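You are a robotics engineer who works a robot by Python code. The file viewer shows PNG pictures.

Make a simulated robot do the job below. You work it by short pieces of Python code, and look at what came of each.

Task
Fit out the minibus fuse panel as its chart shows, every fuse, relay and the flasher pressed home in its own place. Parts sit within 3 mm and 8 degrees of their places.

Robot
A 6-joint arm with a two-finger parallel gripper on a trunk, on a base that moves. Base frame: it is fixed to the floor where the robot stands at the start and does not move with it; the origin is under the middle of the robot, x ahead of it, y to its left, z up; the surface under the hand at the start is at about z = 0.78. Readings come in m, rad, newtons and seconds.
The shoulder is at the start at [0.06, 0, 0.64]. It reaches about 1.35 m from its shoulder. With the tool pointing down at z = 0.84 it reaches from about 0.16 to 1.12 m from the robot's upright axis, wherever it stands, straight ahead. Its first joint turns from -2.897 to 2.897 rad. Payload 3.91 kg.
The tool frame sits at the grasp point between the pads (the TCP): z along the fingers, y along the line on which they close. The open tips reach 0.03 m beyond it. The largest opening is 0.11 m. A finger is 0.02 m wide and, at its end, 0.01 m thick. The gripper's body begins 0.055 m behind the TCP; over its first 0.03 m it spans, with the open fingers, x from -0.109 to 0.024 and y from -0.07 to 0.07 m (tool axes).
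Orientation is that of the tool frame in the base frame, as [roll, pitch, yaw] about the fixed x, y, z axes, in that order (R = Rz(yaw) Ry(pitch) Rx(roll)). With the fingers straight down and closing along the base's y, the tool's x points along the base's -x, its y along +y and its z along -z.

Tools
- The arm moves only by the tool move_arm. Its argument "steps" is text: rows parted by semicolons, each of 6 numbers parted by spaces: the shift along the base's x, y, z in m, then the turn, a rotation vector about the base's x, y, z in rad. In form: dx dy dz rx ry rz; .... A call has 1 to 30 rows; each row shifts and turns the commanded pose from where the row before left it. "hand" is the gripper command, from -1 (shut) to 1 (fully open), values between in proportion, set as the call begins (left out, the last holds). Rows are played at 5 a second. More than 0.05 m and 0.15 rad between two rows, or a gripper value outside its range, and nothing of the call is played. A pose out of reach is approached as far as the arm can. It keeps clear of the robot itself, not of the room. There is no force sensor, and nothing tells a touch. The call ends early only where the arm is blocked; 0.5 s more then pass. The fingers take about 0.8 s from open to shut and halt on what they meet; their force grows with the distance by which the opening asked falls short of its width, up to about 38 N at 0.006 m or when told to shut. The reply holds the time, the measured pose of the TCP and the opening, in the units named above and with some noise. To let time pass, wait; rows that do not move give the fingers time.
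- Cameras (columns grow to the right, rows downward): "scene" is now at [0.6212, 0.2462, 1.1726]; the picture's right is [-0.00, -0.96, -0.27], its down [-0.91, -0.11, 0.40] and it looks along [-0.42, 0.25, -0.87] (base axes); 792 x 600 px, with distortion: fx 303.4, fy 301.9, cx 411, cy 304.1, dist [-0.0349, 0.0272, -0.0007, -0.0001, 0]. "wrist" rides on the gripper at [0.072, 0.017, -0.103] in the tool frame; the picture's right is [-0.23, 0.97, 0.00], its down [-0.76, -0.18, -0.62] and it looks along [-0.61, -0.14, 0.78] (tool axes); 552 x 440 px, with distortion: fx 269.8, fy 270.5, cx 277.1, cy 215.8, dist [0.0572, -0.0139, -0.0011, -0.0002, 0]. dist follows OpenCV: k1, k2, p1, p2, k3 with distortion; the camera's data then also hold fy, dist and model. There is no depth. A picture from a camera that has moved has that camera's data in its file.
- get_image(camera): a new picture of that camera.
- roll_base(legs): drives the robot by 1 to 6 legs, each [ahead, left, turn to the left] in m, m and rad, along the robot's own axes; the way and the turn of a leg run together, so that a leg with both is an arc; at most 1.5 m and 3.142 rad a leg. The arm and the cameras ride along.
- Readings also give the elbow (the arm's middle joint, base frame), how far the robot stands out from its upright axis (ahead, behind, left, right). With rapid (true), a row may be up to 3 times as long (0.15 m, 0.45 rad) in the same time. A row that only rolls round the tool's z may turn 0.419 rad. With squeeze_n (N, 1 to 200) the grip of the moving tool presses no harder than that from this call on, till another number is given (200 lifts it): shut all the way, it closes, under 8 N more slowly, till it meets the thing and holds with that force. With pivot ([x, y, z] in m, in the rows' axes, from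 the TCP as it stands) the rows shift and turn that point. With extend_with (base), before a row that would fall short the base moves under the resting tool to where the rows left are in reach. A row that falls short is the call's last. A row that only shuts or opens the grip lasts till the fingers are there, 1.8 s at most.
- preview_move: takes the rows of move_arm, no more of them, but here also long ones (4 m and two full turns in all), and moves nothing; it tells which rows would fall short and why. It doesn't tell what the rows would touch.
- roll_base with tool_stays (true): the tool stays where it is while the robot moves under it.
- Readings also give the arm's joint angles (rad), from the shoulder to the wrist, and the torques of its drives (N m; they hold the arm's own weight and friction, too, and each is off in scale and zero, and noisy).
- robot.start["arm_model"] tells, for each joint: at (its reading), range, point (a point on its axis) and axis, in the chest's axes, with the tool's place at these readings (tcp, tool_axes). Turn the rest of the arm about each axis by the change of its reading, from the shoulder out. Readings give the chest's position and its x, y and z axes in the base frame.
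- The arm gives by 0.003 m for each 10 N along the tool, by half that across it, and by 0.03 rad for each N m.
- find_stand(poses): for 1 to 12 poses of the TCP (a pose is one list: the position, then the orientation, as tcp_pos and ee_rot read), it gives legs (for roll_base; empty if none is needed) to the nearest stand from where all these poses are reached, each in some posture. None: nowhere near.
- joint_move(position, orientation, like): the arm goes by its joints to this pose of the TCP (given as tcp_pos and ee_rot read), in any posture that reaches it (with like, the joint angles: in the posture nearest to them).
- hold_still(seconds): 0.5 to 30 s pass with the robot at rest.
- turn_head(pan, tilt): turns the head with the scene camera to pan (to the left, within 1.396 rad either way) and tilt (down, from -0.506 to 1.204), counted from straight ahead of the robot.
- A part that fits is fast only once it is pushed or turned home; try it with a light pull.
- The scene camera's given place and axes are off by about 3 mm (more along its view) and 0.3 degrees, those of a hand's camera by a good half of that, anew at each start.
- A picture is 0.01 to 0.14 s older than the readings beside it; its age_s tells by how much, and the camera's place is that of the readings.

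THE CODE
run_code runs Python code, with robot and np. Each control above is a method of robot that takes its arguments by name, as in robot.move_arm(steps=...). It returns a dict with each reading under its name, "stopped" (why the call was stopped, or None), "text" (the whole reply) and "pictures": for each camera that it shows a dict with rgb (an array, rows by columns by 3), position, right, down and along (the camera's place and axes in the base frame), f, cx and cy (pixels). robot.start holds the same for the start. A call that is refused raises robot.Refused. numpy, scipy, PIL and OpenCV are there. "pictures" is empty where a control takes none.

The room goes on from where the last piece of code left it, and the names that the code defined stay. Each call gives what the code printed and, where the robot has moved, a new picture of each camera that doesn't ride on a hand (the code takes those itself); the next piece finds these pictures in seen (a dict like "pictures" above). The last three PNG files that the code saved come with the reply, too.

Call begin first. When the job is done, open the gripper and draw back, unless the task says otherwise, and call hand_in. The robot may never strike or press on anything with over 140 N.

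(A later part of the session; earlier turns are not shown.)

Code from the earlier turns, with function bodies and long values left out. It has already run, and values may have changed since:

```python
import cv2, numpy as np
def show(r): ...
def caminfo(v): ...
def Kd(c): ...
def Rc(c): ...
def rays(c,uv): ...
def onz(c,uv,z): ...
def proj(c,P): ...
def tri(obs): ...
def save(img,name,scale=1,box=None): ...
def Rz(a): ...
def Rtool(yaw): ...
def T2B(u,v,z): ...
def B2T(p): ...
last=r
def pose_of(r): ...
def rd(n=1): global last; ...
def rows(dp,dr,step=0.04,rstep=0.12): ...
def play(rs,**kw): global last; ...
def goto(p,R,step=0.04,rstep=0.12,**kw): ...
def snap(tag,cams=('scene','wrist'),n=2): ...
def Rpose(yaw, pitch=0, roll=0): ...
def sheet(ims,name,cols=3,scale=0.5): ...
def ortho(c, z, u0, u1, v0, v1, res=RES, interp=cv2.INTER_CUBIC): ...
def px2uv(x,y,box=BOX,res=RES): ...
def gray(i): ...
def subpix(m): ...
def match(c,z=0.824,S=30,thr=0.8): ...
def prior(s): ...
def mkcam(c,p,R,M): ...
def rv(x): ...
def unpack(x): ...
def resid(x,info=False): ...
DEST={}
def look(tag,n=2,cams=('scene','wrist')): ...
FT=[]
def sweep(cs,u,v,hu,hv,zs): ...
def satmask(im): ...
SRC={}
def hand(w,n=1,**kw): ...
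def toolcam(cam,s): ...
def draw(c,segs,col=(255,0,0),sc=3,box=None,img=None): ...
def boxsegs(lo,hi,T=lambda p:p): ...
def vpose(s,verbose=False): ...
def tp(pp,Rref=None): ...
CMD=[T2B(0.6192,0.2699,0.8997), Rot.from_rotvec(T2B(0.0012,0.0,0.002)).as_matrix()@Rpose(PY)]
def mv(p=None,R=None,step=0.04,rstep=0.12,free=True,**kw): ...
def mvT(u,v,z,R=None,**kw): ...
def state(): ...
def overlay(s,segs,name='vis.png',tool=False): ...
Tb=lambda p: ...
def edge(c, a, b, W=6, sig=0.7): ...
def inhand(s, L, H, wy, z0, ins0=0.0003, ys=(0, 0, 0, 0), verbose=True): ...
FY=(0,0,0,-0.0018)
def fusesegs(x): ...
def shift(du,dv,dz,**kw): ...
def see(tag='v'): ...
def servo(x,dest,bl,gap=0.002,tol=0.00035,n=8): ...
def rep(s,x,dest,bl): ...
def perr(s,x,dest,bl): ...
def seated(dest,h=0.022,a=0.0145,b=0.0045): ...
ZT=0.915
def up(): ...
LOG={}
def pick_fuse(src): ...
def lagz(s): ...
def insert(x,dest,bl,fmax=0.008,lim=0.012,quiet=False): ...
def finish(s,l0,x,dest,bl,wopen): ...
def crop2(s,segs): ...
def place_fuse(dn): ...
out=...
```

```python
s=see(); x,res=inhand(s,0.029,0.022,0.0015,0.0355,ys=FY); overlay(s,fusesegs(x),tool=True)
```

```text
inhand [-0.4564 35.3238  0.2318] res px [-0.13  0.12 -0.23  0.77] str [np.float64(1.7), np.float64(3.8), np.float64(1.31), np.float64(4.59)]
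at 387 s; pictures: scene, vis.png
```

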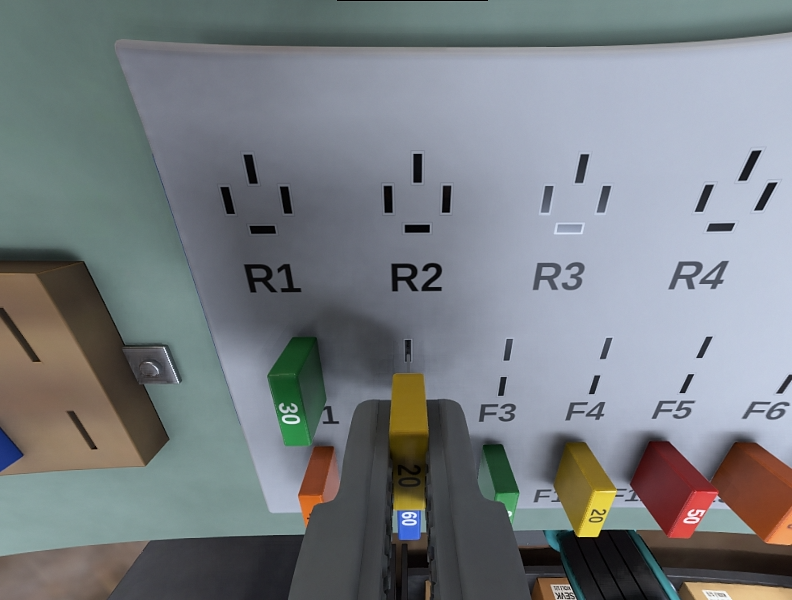

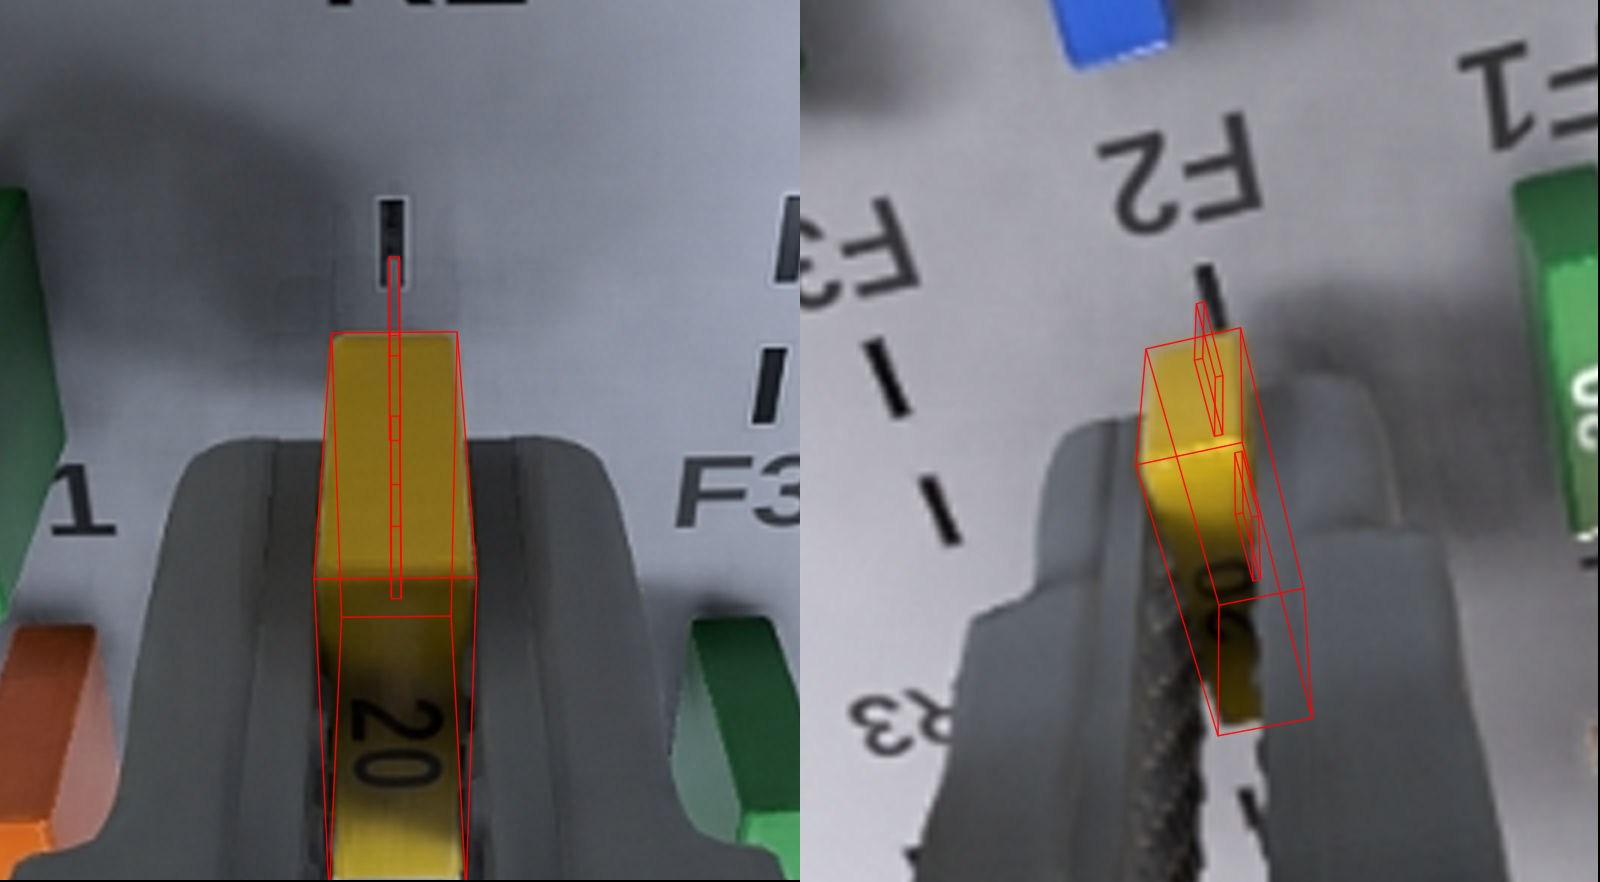

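```python
def place_fuse(dn,move=True):
    dest=DEST[dn]
    if move: mvT(*dest,ZT); mvT(*dest,0.878,step=0.02)
    s=see(); x,res=inhand(s,0.029,0.022,0.0015,0.0355,ys=FY); LOG['hov']=s
    assert abs(x[0])<0.003 and abs(x[1]-0.0355)<0.002 and np.abs(res).max()<1.0,(x,res)
    s,l0=insert(x,dest,0.0127)
    s,rise=finish(s,l0,x,dest,0.0127,0.02); LOG[dn]=s
    assert rise<0.0005
    return s
s=place_fuse('F2',False); out+=crop2(s,seated(DEST['F2']))
for src,dn in [('b3','F3')]:
    print(src,dn); pick_fuse(src); s=place_fuse(dn); out+=crop2(s,seated(DEST[dn]))
sheet(out,'vis.png',4,1)
```

```text
inhand [-0.4544 35.3253  0.2321] res px [-0.13  0.12 -0.23  0.83] str [np.float64(1.75), np.float64(3.77), np.float64(1.35), np.float64(4.74)]
 servo [ 0.08 -0.22 20.88] [-4.34 -3.42 -0.32] [13, 21]
 servo [ 0.21  0.8  14.65] [-4.45 -3.44 -0.21] [13, 21]
 servo [-0.54 -0.17 14.5 ] [-4.33 -3.51 -0.36] [13, 21]
 servo [ 0.56  0.36 14.97] [-4.45 -3.28 -0.26] [13, 21]
 servo [-0.18 -0.59 14.84] [-4.36 -3.29 -0.33] [13, 21]
 servo [-0.09 -0.03 14.29] [-4.22 -3.3  -0.26] [13, 21]
  h 11.74 lag 0.5 uv [0.02 0.37];  h 9.83 lag 1.5 uv [ 0.14 -0.09];  h 6.82 lag 1.5 uv [ 0.17 -0.08];  h 5.47 lag 3.2 uv [ 0.18 -0.09];  h 4.48 lag 5.2 uv [ 0.18 -0.08];  h 0.21 lag 3.9 uv [ 0.18 -0.11];  h 0.13 lag 5.8 uv [ 0.18 -0.11];  h 0.08 lag 7.8 uv [ 0.18 -0.1 ];  h 0.06 lag 9.8 uv [ 0.2 -0.1];
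 pull: lag -1.5 rise 0.06 [-23.75, -22.7]
 repress: lag 7.5 [ 0.19 -0.1   0.11]
b3 F3
inhand [-0.196  35.8427  0.3168] res px [-0.03  0.03 -0.07  0.1 ] str [np.float64(2.48), np.float64(2.42), np.float64(2.49), np.float64(5.72)]
 servo [-0.35 -0.22 20.07] [-0.39  1.67  0.14] [15, 22]
 servo [-0.17 -0.23 14.8 ] [-0.32  1.7   0.06] [14, 21]
  h 11.99 lag 0.2 uv [0.07 0.34];  h 9.74 lag 0.9 uv [ 0.2  -0.06];  h 6.77 lag 1.0 uv [ 0.19 -0.06];  h 5.42 lag 2.6 uv [ 0.17 -0.07];  h 4.29 lag 4.5 uv [ 0.19 -0.06];  h 0.92 lag 4.1 uv [ 0.2  -0.06];  h -0.29 lag 4.9 uv [ 0.19 -0.06];  h -0.32 lag 6.9 uv [ 0.19 -0.06];  h -0.34 lag 8.9 uv [ 0.2  -0.06];
 pull: lag -1.5 rise 0.07 [-22.84, -23.35]
 repress: lag 7.4 [ 0.19 -0.05 -0.33]
at 440 s; pictures: scene, vis.png
```

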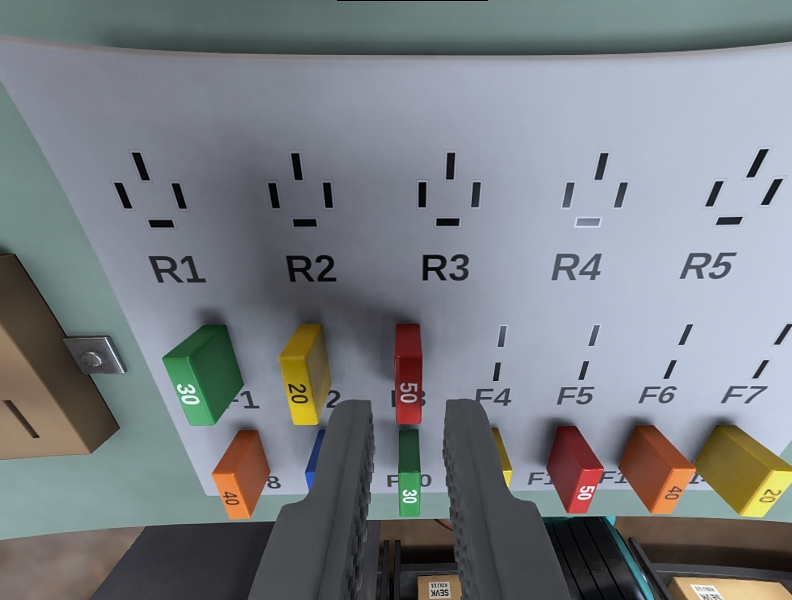

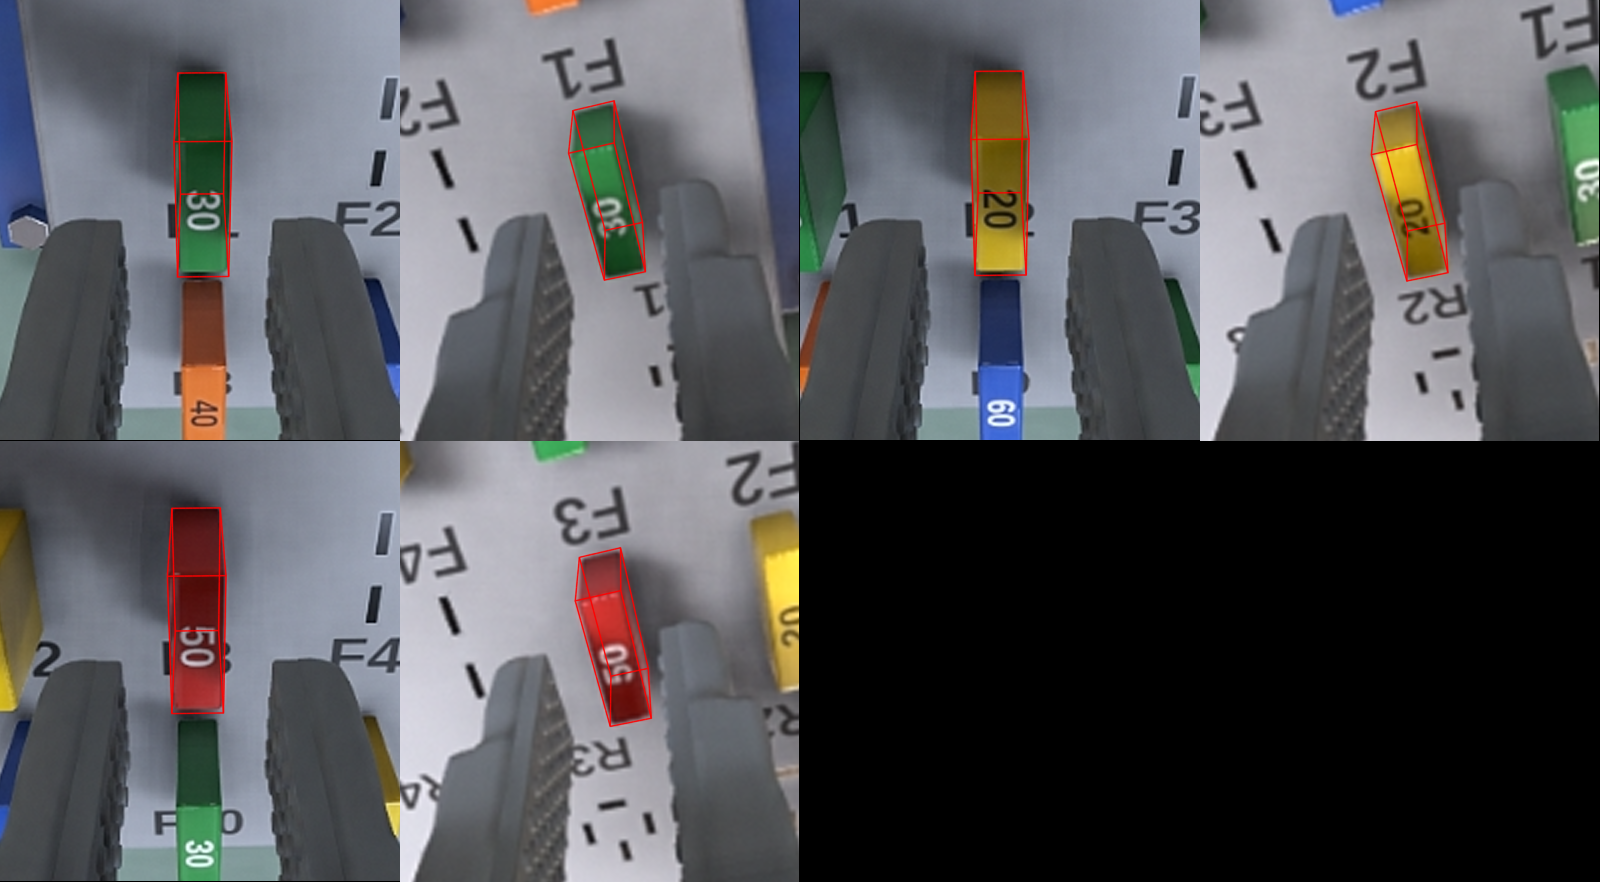

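```python
out=[]
for src,dn in [('b0','F4'),('a0','F5')]:
    print(src,dn); pick_fuse(src); s=place_fuse(dn); out+=crop2(s,seated(DEST[dn]))
sheet(out,'vis.png',4,1)
```

```text
b0 F4
inhand [-0.53   35.9945  0.3054] res px [-0.04  0.03 -0.07  0.1 ] str [np.float64(2.06), np.float64(2.91), np.float64(1.82), np.float64(5.18)]
 servo [-1.08 -0.9  20.31] [-0.74 -2.16 -0.42] [14, 20]
 servo [ 0.29  0.26 14.42] [-0.73 -1.41 -0.55] [14, 20]
  h 11.76 lag 0.3 uv [0.44 0.66];  h 10.13 lag 1.7 uv [ 0.46 -0.  ];  h 7.48 lag 2.1 uv [ 0.26 -0.02];  h 5.62 lag 3.2 uv [ 0.28 -0.03];  h 4.15 lag 4.7 uv [ 0.29 -0.  ];  h 1.04 lag 4.6 uv [0.32 0.  ];  h -0.17 lag 6.4 uv [0.27 0.  ];  h -0.21 lag 8.4 uv [0.29 0.02];
 pull: lag -1.5 rise 0.07 [-20.4, -24.25]
 repress: lag 7.4 [ 0.3   0.02 -0.21]
a0 F5
Traceback (most recent call last):
  File "code35", line 4, in <module>
    print(src,dn); pick_fuse(src); s=place_fuse(dn); out+=crop2(s,seated(DEST[dn]))
                   ~~~~~~~~~^^^^^
  File "code29", line 10, in pick_fuse
    assert np.abs(e).max()<0.0025,e
           ^^^^^^^^^^^^^^^^^^^^^^
AssertionError: [-0.0003  0.0002 -0.0026]
at 476 s; pictures: scene
```

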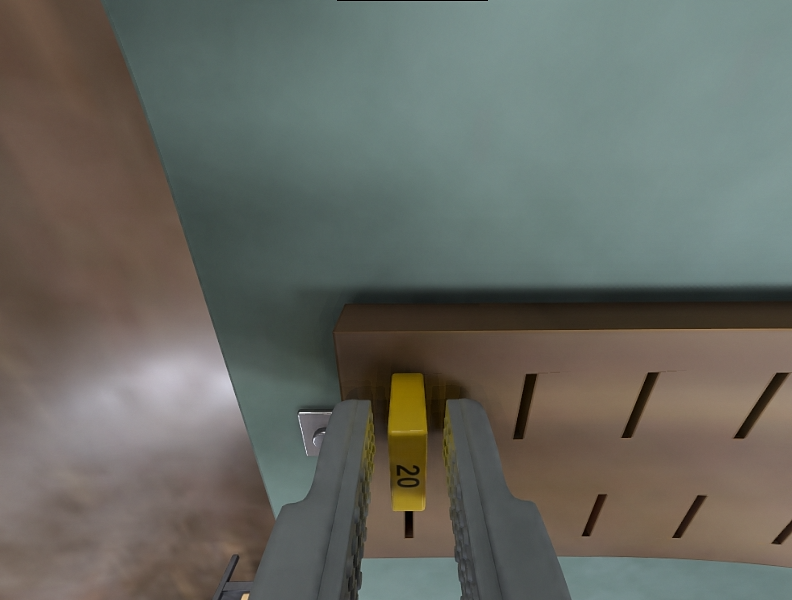

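```python
s=look('chk',2); print(tp(s['pp']),tp(CMD)); x,res=inhand(s,0.029,0.022,0.0015,0.0355,ys=FY)
if abs(x[1]-0.0355)<0.002:
    u,v=SRC['a0']; hand(0.0); print(last['opening']); assert 0.006<last['opening']<0.010
    mvT(u,v,0.852,step=0.005,free=False); mvT(u,v,ZT,step=0.03)
    s=place_fuse('F5'); out+=crop2(s,seated(DEST['F5'])); sheet(out,'vis.png',4,1)
```

```text
[634.13 722.24 831.55   2.2   -0.2   -0.72] [634.85 722.43 833.11   0.39   0.15  -0.18]
inhand [-0.9696 35.0363  0.2549] res px [-0.13  0.12 -0.24  1.09] str [np.float64(3.22), np.float64(5.84), np.float64(1.53), np.float64(2.62)]
0.008
inhand [-0.7547 35.3143  0.366 ] res px [-0.01  0.01 -0.05  0.06] str [np.float64(1.8), np.float64(2.19), np.float64(1.3), np.float64(4.44)]
 servo [ 0.55  0.11 21.87] [ 0.65  1.58 -0.34] [13, 18]
 servo [-0.19  0.08 14.08] [ 0.13  2.03 -0.22] [12, 17]
  h 10.83 lag -0.2 uv [-0.1  -0.04];  h 9.20 lag 1.1 uv [-0.07 -0.08];  h 6.65 lag 1.6 uv [-0.14 -0.04];  h 5.16 lag 3.1 uv [-0.03 -0.05];  h 4.07 lag 5.0 uv [-0.12 -0.05];  h 0.68 lag 4.6 uv [ 0.2  -0.03];  h -0.19 lag 5.7 uv [ 0.1  -0.02];  h -0.22 lag 7.7 uv [ 0.09 -0.02];  h -0.25 lag 9.7 uv [ 0.09 -0.01];
 pull: lag -1.5 rise 0.08 [-20.82, -22.28]
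 repress: lag 7.4 [ 0.06 -0.01 -0.23]
at 503 s; pictures: scene, vis.png
```

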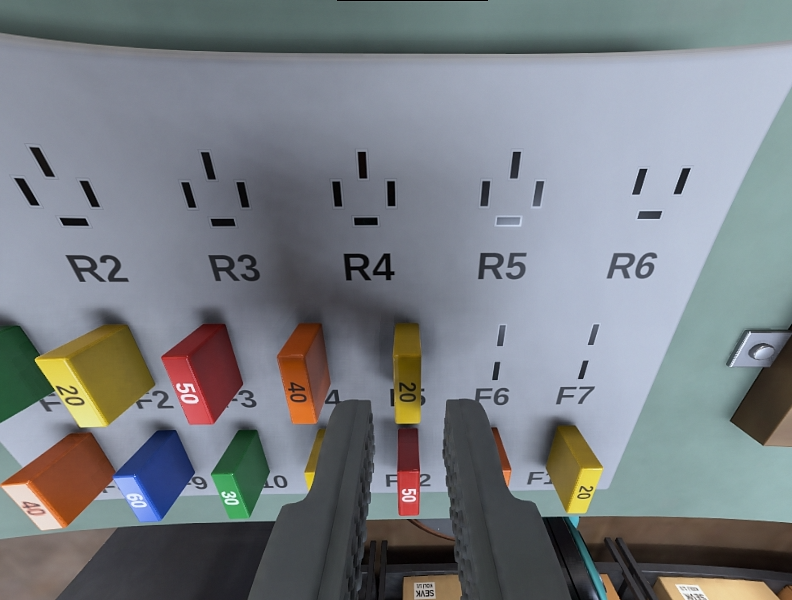

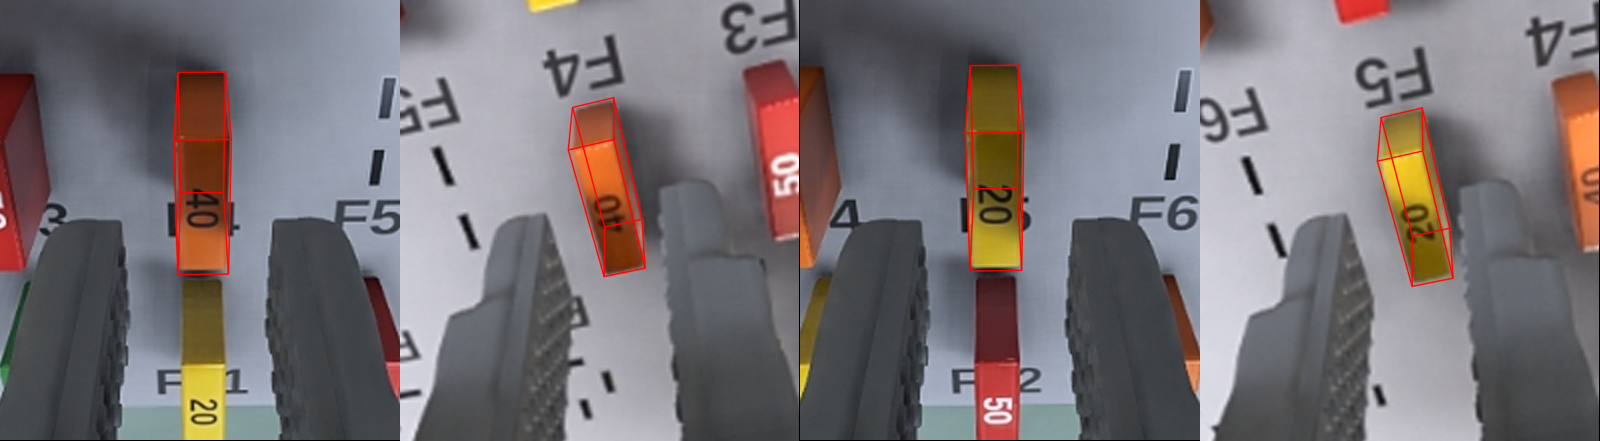

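```python
out=[]
for src,dn in [('b5','F6'),('a4','F7')]:
    print(src,dn); pick_fuse(src); s=place_fuse(dn); out+=crop2(s,seated(DEST[dn]))
sheet(out,'vis.png',4,1)
```

```text
b5 F6
inhand [-0.1619 35.6558  0.3245] res px [-0.02  0.02 -0.04  0.06] str [np.float64(2.32), np.float64(3.26), np.float64(2.38), np.float64(5.66)]
 servo [ 0.32  0.58 20.76] [-3.43  1.24 -0.42] [9, 12]
 servo [ 0.34 -0.52 15.18] [-3.61  0.74 -0.42] [9, 12]
 servo [-0.56 -0.03 14.71] [-3.35  0.91 -0.37] [9, 12]
 servo [-0.56 -0.03 14.71] [-3.38  0.9  -0.42] [9, 12]
 servo [ 0.62  0.52 15.27] [-3.6   0.94 -0.47] [9, 12]
 servo [-0.17  0.03 14.89] [-3.37  1.09 -0.29] [9, 12]
  h 11.73 lag -0.2 uv [-0.07  0.08];  h 9.88 lag 1.0 uv [-0.02 -0.06];  h 7.22 lag 1.3 uv [ 0.12 -0.07];  h 5.49 lag 2.6 uv [ 0.01 -0.06];  h 4.10 lag 4.2 uv [ 0.04 -0.07];  h 0.24 lag 3.3 uv [ 0.22 -0.05];  h -0.29 lag 4.8 uv [ 0.2  -0.05];  h -0.37 lag 6.7 uv [ 0.23 -0.05];  h -0.39 lag 8.7 uv [ 0.22 -0.05];
 pull: lag -1.5 rise 0.06 [-20.23, -22.93]
 repress: lag 7.4 [ 0.19 -0.07 -0.36]
a4 F7
inhand [-0.3304 36.621   0.2882] res px [-0.  0.  0. -0.] str [np.float64(2.32), np.float64(3.87), np.float64(2.31), np.float64(5.3)]
 servo [ 0.18 -0.11 19.92] [-2.78 -3.6   0.43] [6, 9]
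 servo [ 0.3  -0.1  14.88] [-2.66 -3.67  0.35] [6, 9]
  h 11.79 lag -0.1 uv [ 0.48 -0.15];  h 9.39 lag 0.5 uv [-0.02  0.02];  h 6.88 lag 1.0 uv [ 0.08 -0.  ];  h 5.35 lag 2.5 uv [0.14 0.  ];  h 4.21 lag 4.3 uv [ 0.23 -0.03];  h 0.37 lag 3.5 uv [ 0.27 -0.04];  h -0.28 lag 4.8 uv [ 0.24 -0.03];  h -0.30 lag 6.8 uv [ 0.24 -0.04];  h -0.33 lag 8.8 uv [ 0.24 -0.03];
 pull: lag -1.5 rise 0.05 [-18.67, -23.64]
 repress: lag 7.4 [ 0.24 -0.   -0.29]
at 567 s; pictures: scene, vis.png
```

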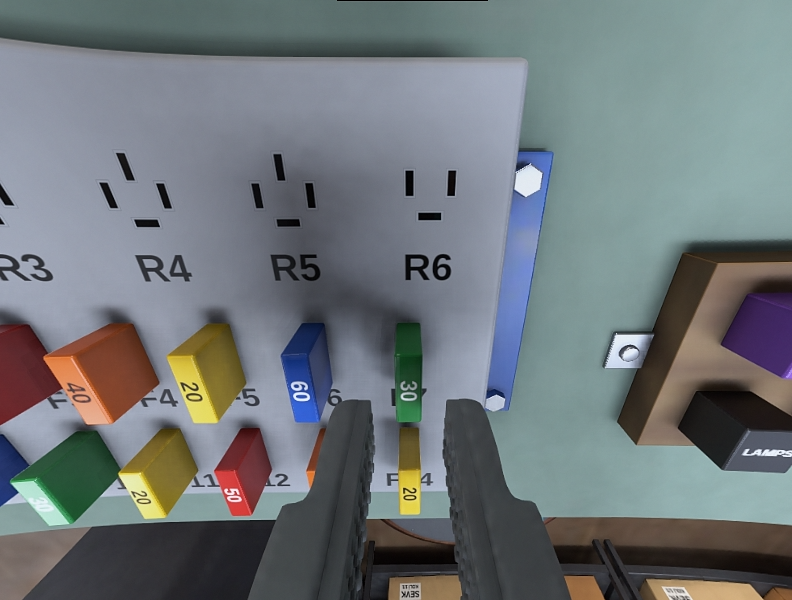

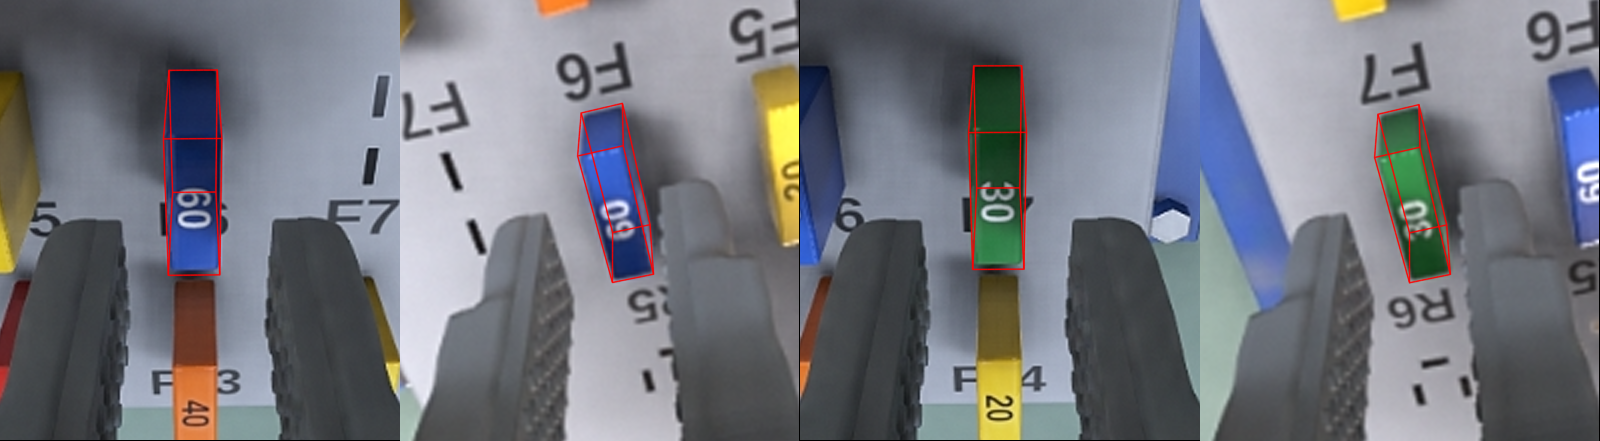

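```python
def pick_relay(src,wo=0.040,w=0.028,zg=0.8345):
    u,v=SRC[src]; up(); mvT(u,v,ZT,hand=wo/0.055-1); mvT(u,v,0.872,step=0.02)
    s=look('pre',1); LOG['pre']=s
    mvT(u,v,zg,step=0.01); p,_=rd(1); e=B2T(p)-[u,v,zg]; print('at grip',(e*1000).round(2))
    assert np.abs(e).max()<0.003,e
    hand(0.0); print('opening',last['opening']); assert w-0.004<last['opening']<w+0.002,last['opening']
    mvT(u,v,0.853,step=0.005,free=False); mvT(u,v,0.89,step=0.03)
    LOG['lift']=look('lift',1); mvT(u,v,ZT,step=0.03)
    assert w-0.004<last['opening']<w+0.002,last['opening']
pick_relay('L2'); s=LOG['lift']
x,res=inhand(s,0.028,0.026,0.005,0.0368)
overlay(s,boxsegs((x[0]-.014,-.014,x[1]-.026),(x[0]+.014,.014,x[1])),tool=True); save(s['scene'],'s.png',2,(200,150,620,550))
```

```text
at grip [-0.36  0.91 -1.  ]
opening 0.0268
inhand [ 1.913  38.14    0.0811] res px [ 0.09 -0.09  0.34 -2.38] str [np.float64(5.31), np.float64(4.63), np.float64(1.17), np.float64(5.83)]
at 577 s; pictures: scene, vis.png, s.png
```

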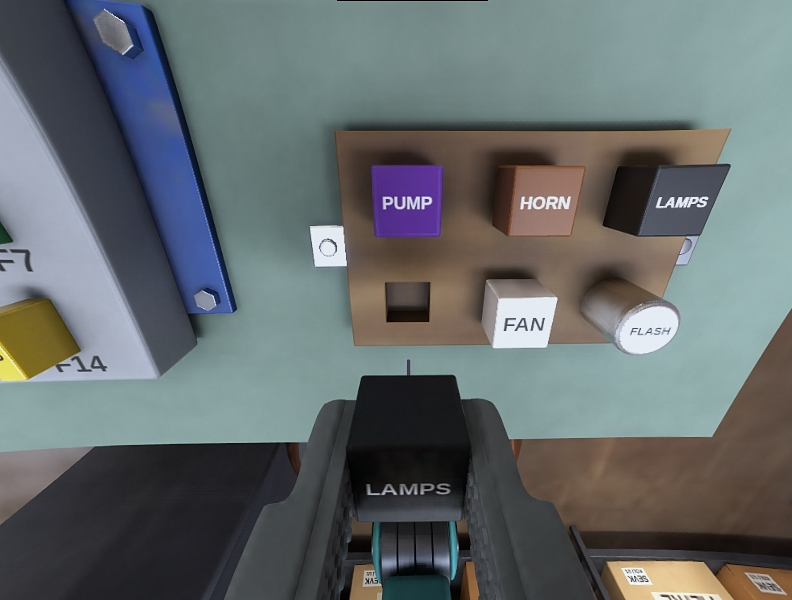

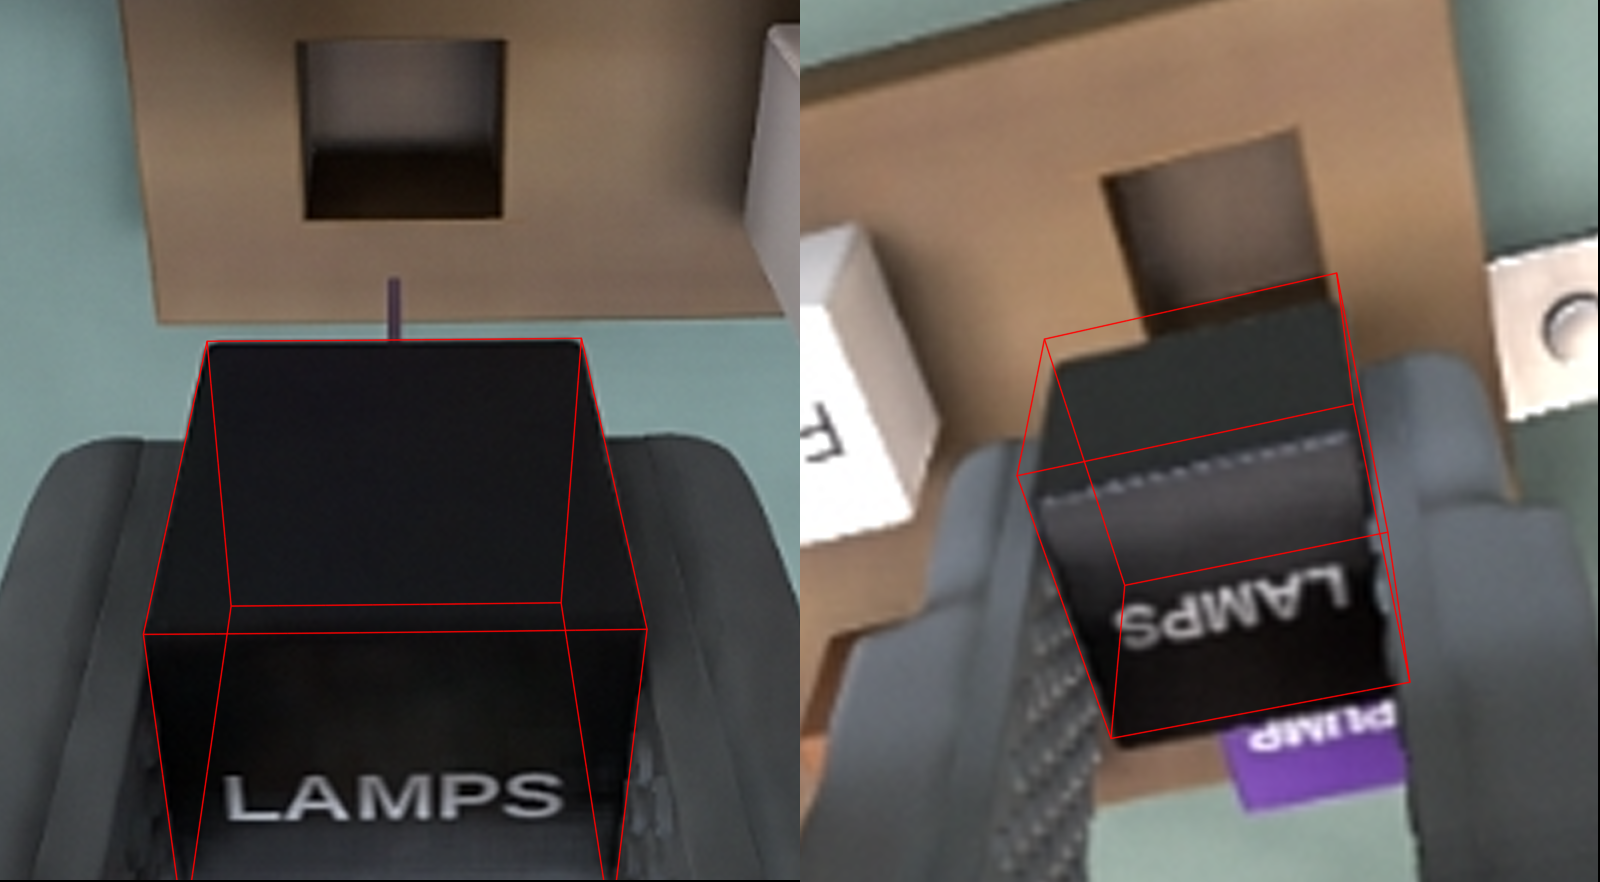

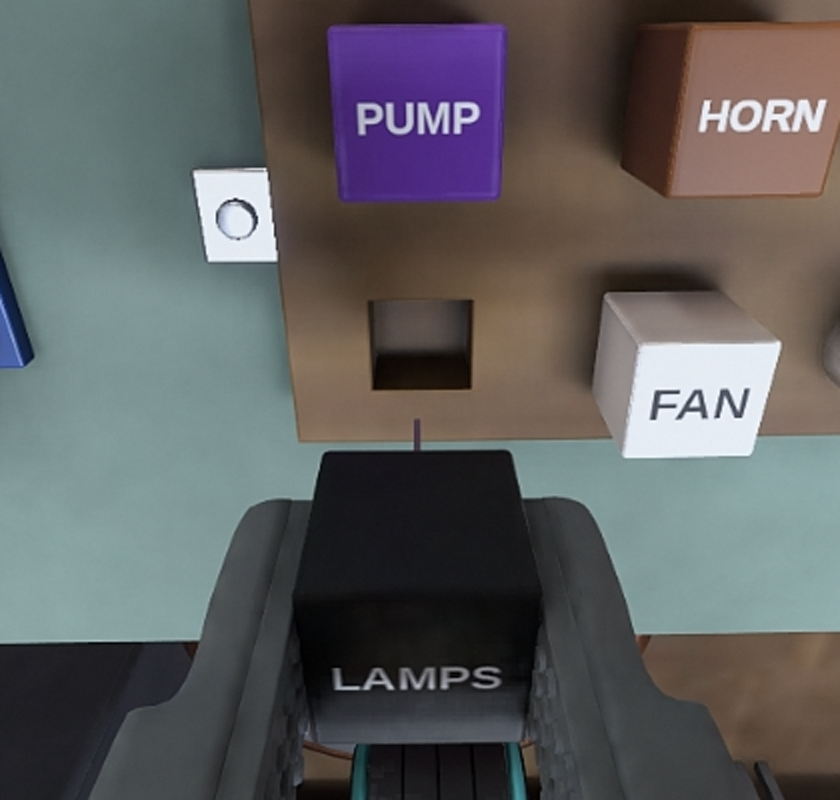

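```python
dest=DEST['R1']; mvT(*dest,ZT); mvT(*dest,0.885,step=0.02)
s=see(); print(s['nm'],s['dv']*1000); x,res=inhand(s,0.028,0.026,0.005,0.0365)
def relaysegs(x,bl=0.0115):
    S=boxsegs((x[0]-.014,-.014,x[1]-.026),(x[0]+.014,.014,x[1]))
    for cx,cy,hx,hy in[(-.0084,0,.00315,.0004),(0,.0084,.00315,.0004),(0,-.0084,.00315,.0004),(.0084,0,.0004,.00315)]:
        S+=boxsegs((x[0]+cx-hx,cy-hy,x[1]),(x[0]+cx+hx,cy+hy,x[1]+bl))
    return S
overlay(s,relaysegs(x),tool=True); overlay(s,[],'raw.png',tool=True)
c=toolcam('scene',LOG['lift']); v=rays(c,[(408.4,359.4)])[0]; t=(x[0]-0.01155-c['position'][0])/v[0]; print('pin tip',c['position']+t*v-[0,0,x[1]])
```

```text
[5, 9] [-0.784   0.3464 -0.2302 -0.1866  0.3955 -0.0786]
inhand [ 0.4864 36.9949  0.3876] res px [-0.05  0.05 -0.14  0.21] str [np.float64(4.61), np.float64(2.43), np.float64(3.16), np.float64(5.85)]
pin tip [-0.0111 -0.0001  0.0104]
at 581 s; pictures: scene, vis.png, raw.png
```

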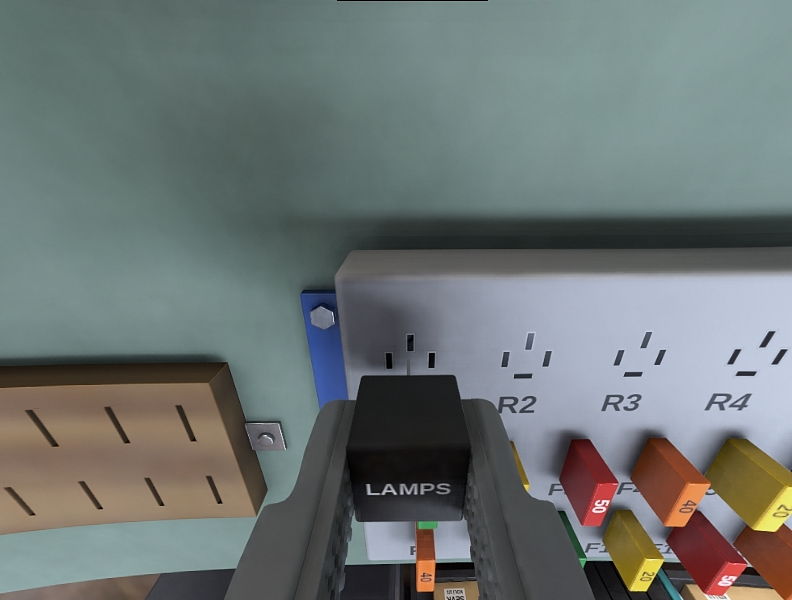

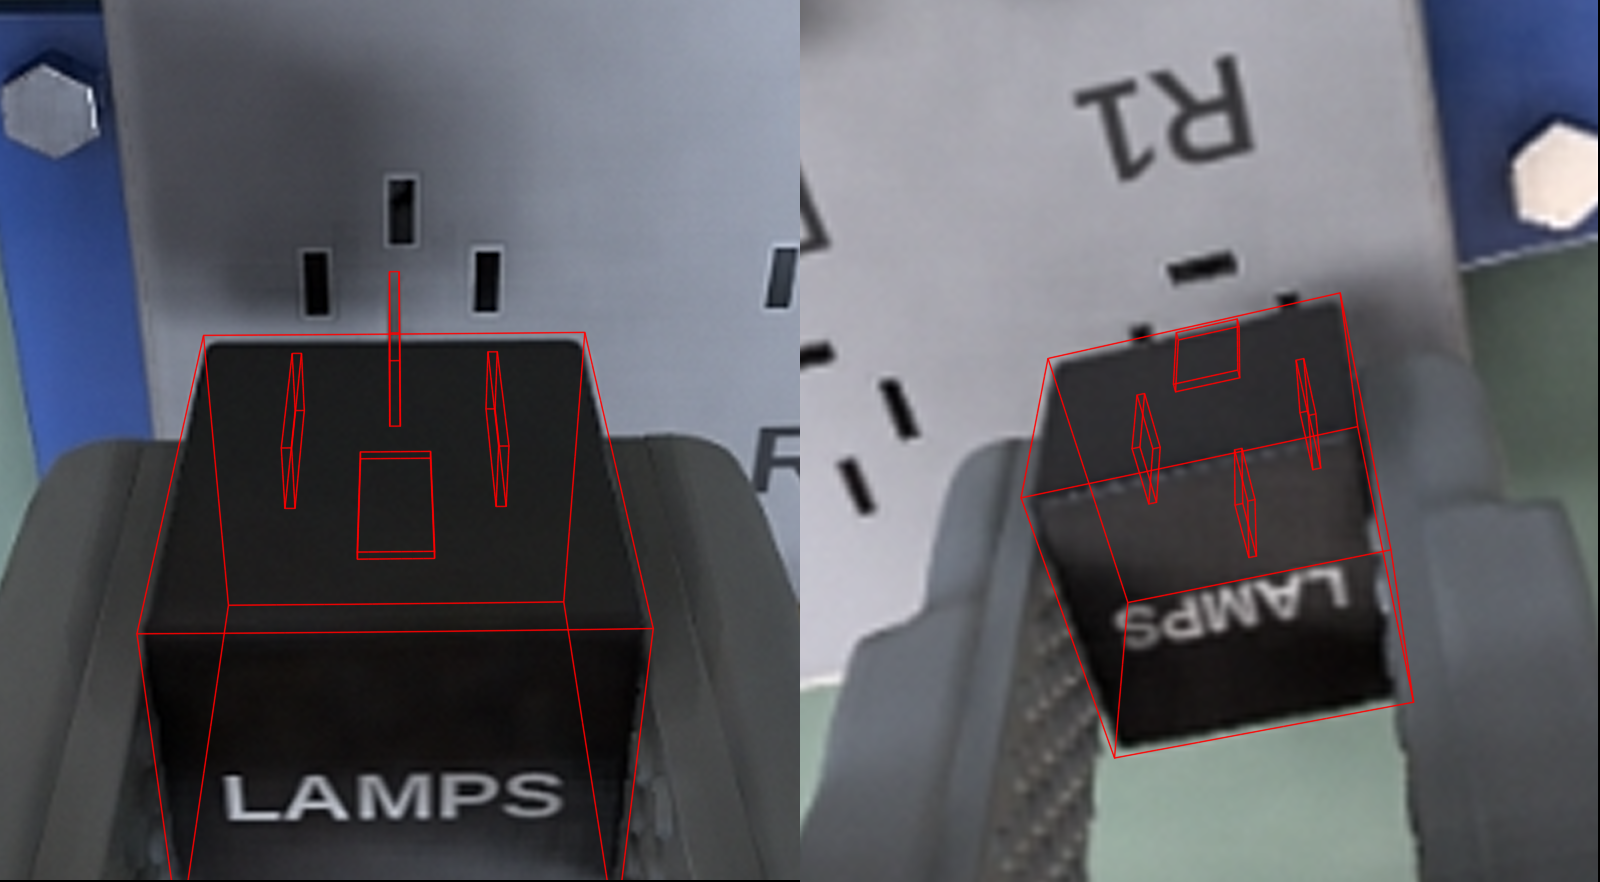

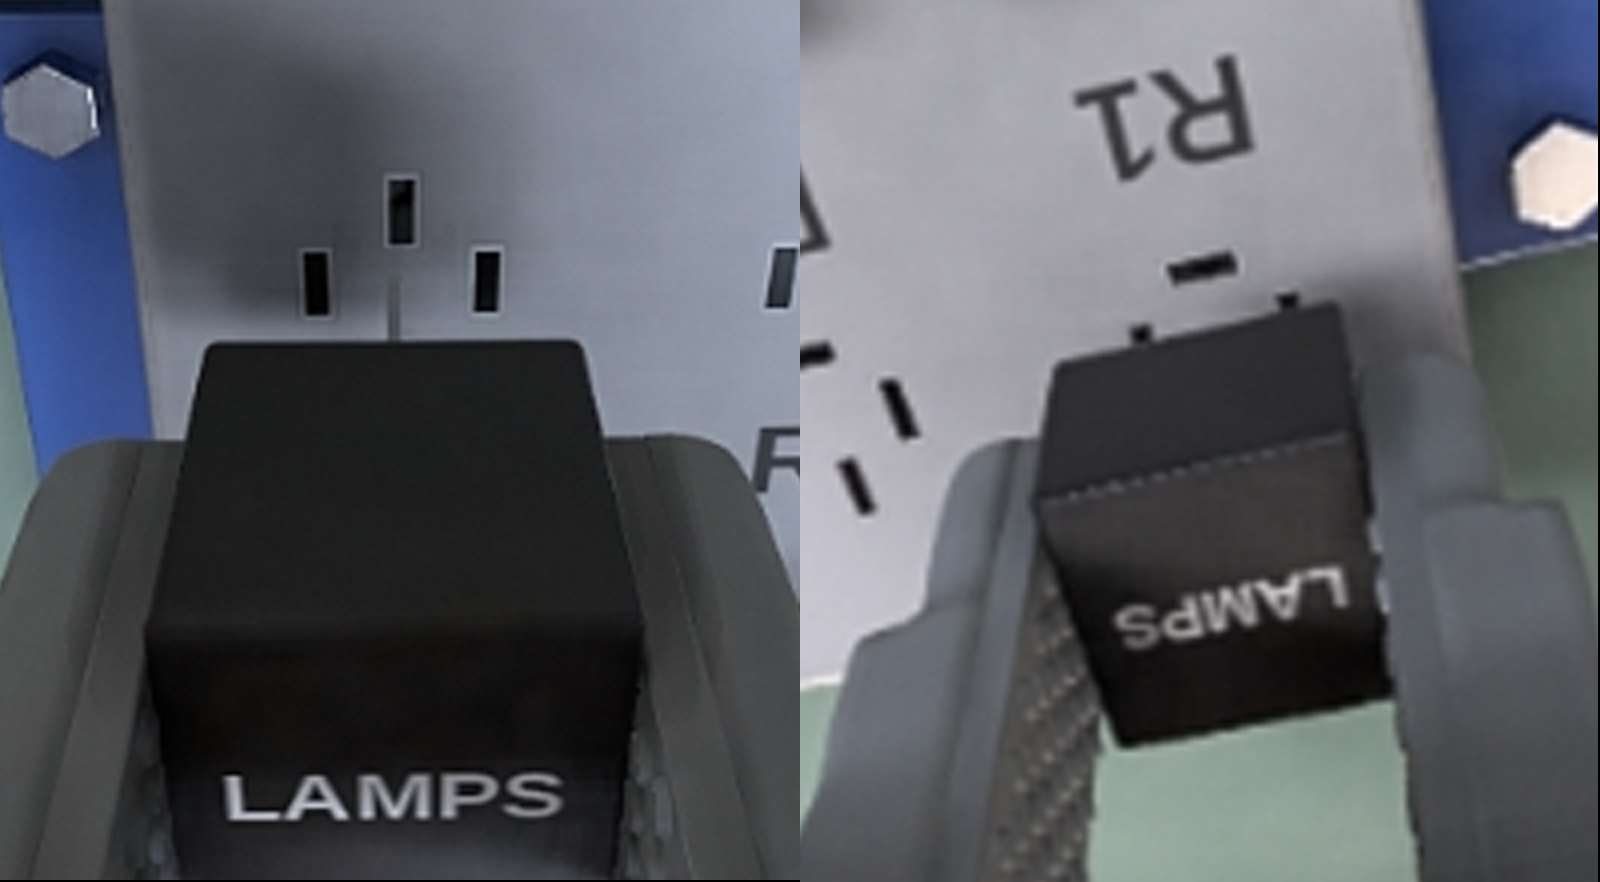

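```python
s,l0=insert(x,dest,0.011,fmax=0.010,lim=0.015)
inhand(s,0.028,0.026,0.005,0.0365); overlay(s,relaysegs(x),tool=True)
```

```text
servo [ 0.34  0.72 26.68] [-6.47  0.67  0.79] [5, 9]
 servo [-0.95 -0.44 13.5 ] [-6.4   1.13  0.77] [4, 8]
 servo [ 0.14 -0.9  12.81] [-6.15  0.66  0.93] [4, 8]
 servo [-0.61  0.22 13.29] [-6.77  0.19  0.89] [4, 8]
 servo [ 0.49 -0.25 12.6 ] [-6.22  0.66  0.92] [4, 8]
 servo [-0.38  0.28 12.87] [-6.06  0.86  0.72] [4, 8]
 servo [ 0.71 -0.16 13.12] [-6.6   0.56  0.76] [4, 8]
 servo [-0.2   0.37 12.41] [-6.47  0.55  0.8 ] [4, 8]
  h 10.11 lag 0.7 uv [ 0.11 -0.11];  h 8.31 lag 1.9 uv [-0.04 -0.13];  h 6.59 lag 3.2 uv [-0.03 -0.11];  h 5.22 lag 4.8 uv [-0.04 -0.1 ];  h 4.24 lag 6.8 uv [-0.03 -0.09];  h -0.22 lag 5.4 uv [-0.06 -0.1 ];  h -0.26 lag 7.3 uv [-0.04 -0.09];  h -0.27 lag 9.3 uv [-0.02 -0.09];  h -0.28 lag 11.3 uv [-0.02 -0.09];
inhand [ 0.4977 36.9708  0.3984] res px [-0.03  0.03 -0.09  0.12] str [np.float64(1.89), np.float64(0.95), np.float64(4.47), np.float64(5.12)]
at 601 s; pictures: scene, vis.png
```

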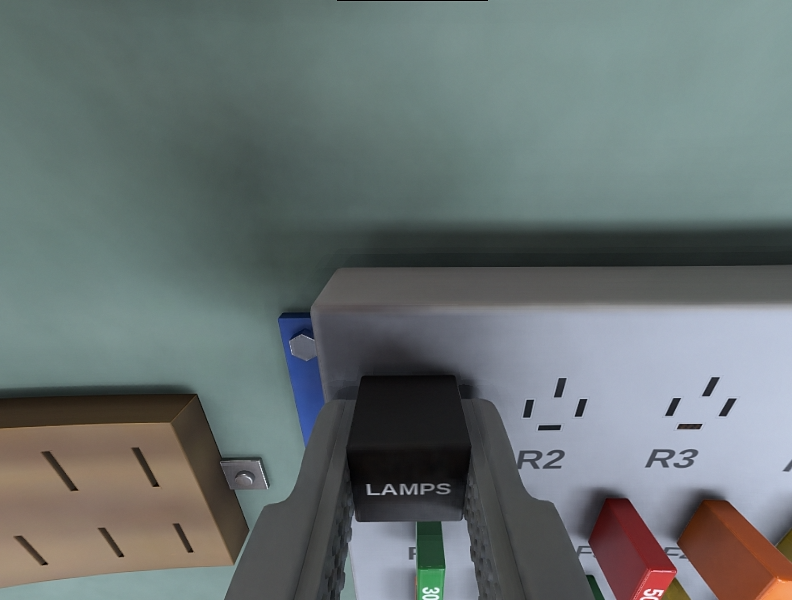

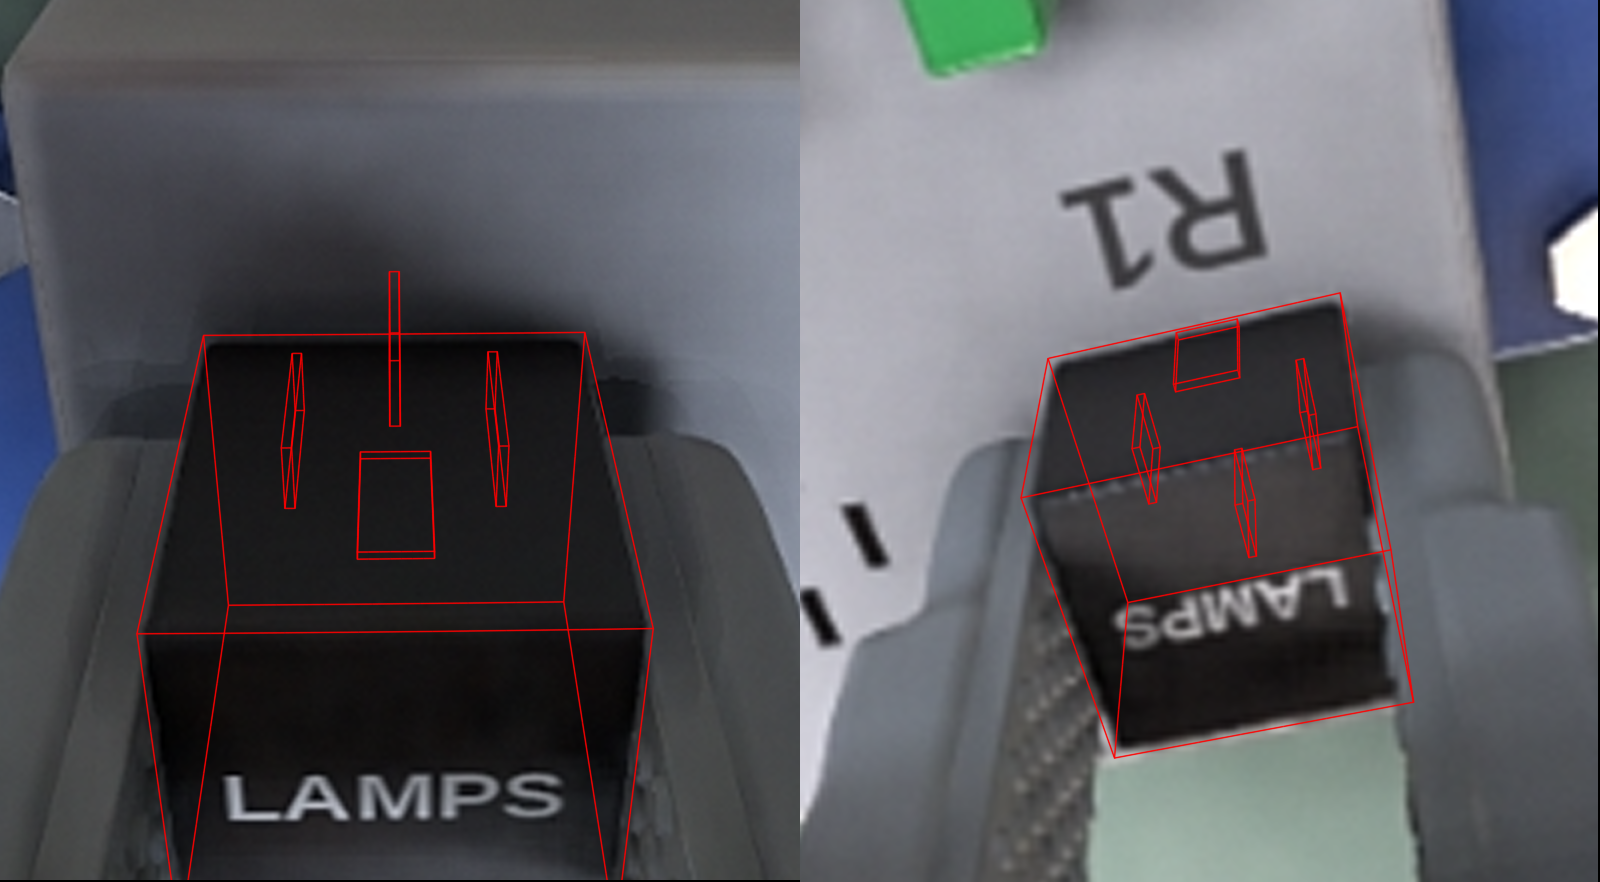

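```python
s,rise=finish(s,l0,x,dest,0.011,0.035); out=crop2(s,seated(dest,0.026,0.014,0.014)); assert rise<0.0005
def place_relay(dn,move=True):
    dest=DEST[dn]
    if move: mvT(*dest,ZT); mvT(*dest,0.885,step=0.02)
    s=see(); x,res=inhand(s,0.028,0.026,0.005,0.0368,ins0=0.0004); LOG['hov']=s
    assert abs(x[0])<0.003 and abs(x[1]-0.0368)<0.002 and np.abs(res).max()<0.8,(x,res)
    s,l0=insert(x,dest,0.011,fmax=0.009,lim=0.015)
    s,rise=finish(s,l0,x,dest,0.011,0.035); LOG[dn]=s
    assert rise<0.0005
    return s
pick_relay('PUMP'); save(LOG['lift']['scene'],'s.png',2,(250,250,570,550))
dest=DEST['R2']; mvT(*dest,ZT); mvT(*dest,0.885,step=0.02)
s=see(); x,res=inhand(s,0.028,0.026,0.005,0.0368,ins0=0.0004); overlay(s,relaysegs(x,0.011),tool=True); sheet(out,'o.png',2,1)
```

```text
pull: lag -1.6 rise 0.01 [-30.78, -24.79]
 repress: lag 7.4 [-0.01 -0.12 -0.33]
at grip [-0.2  -0.46 -0.3 ]
opening 0.0269
inhand [-0.1008 37.5133  0.0573] res px [-0.17  0.14 -0.2   0.93] str [np.float64(2.24), np.float64(2.5), np.float64(1.55), np.float64(4.47)]
at 621 s; pictures: scene, s.png, vis.png, o.png
```

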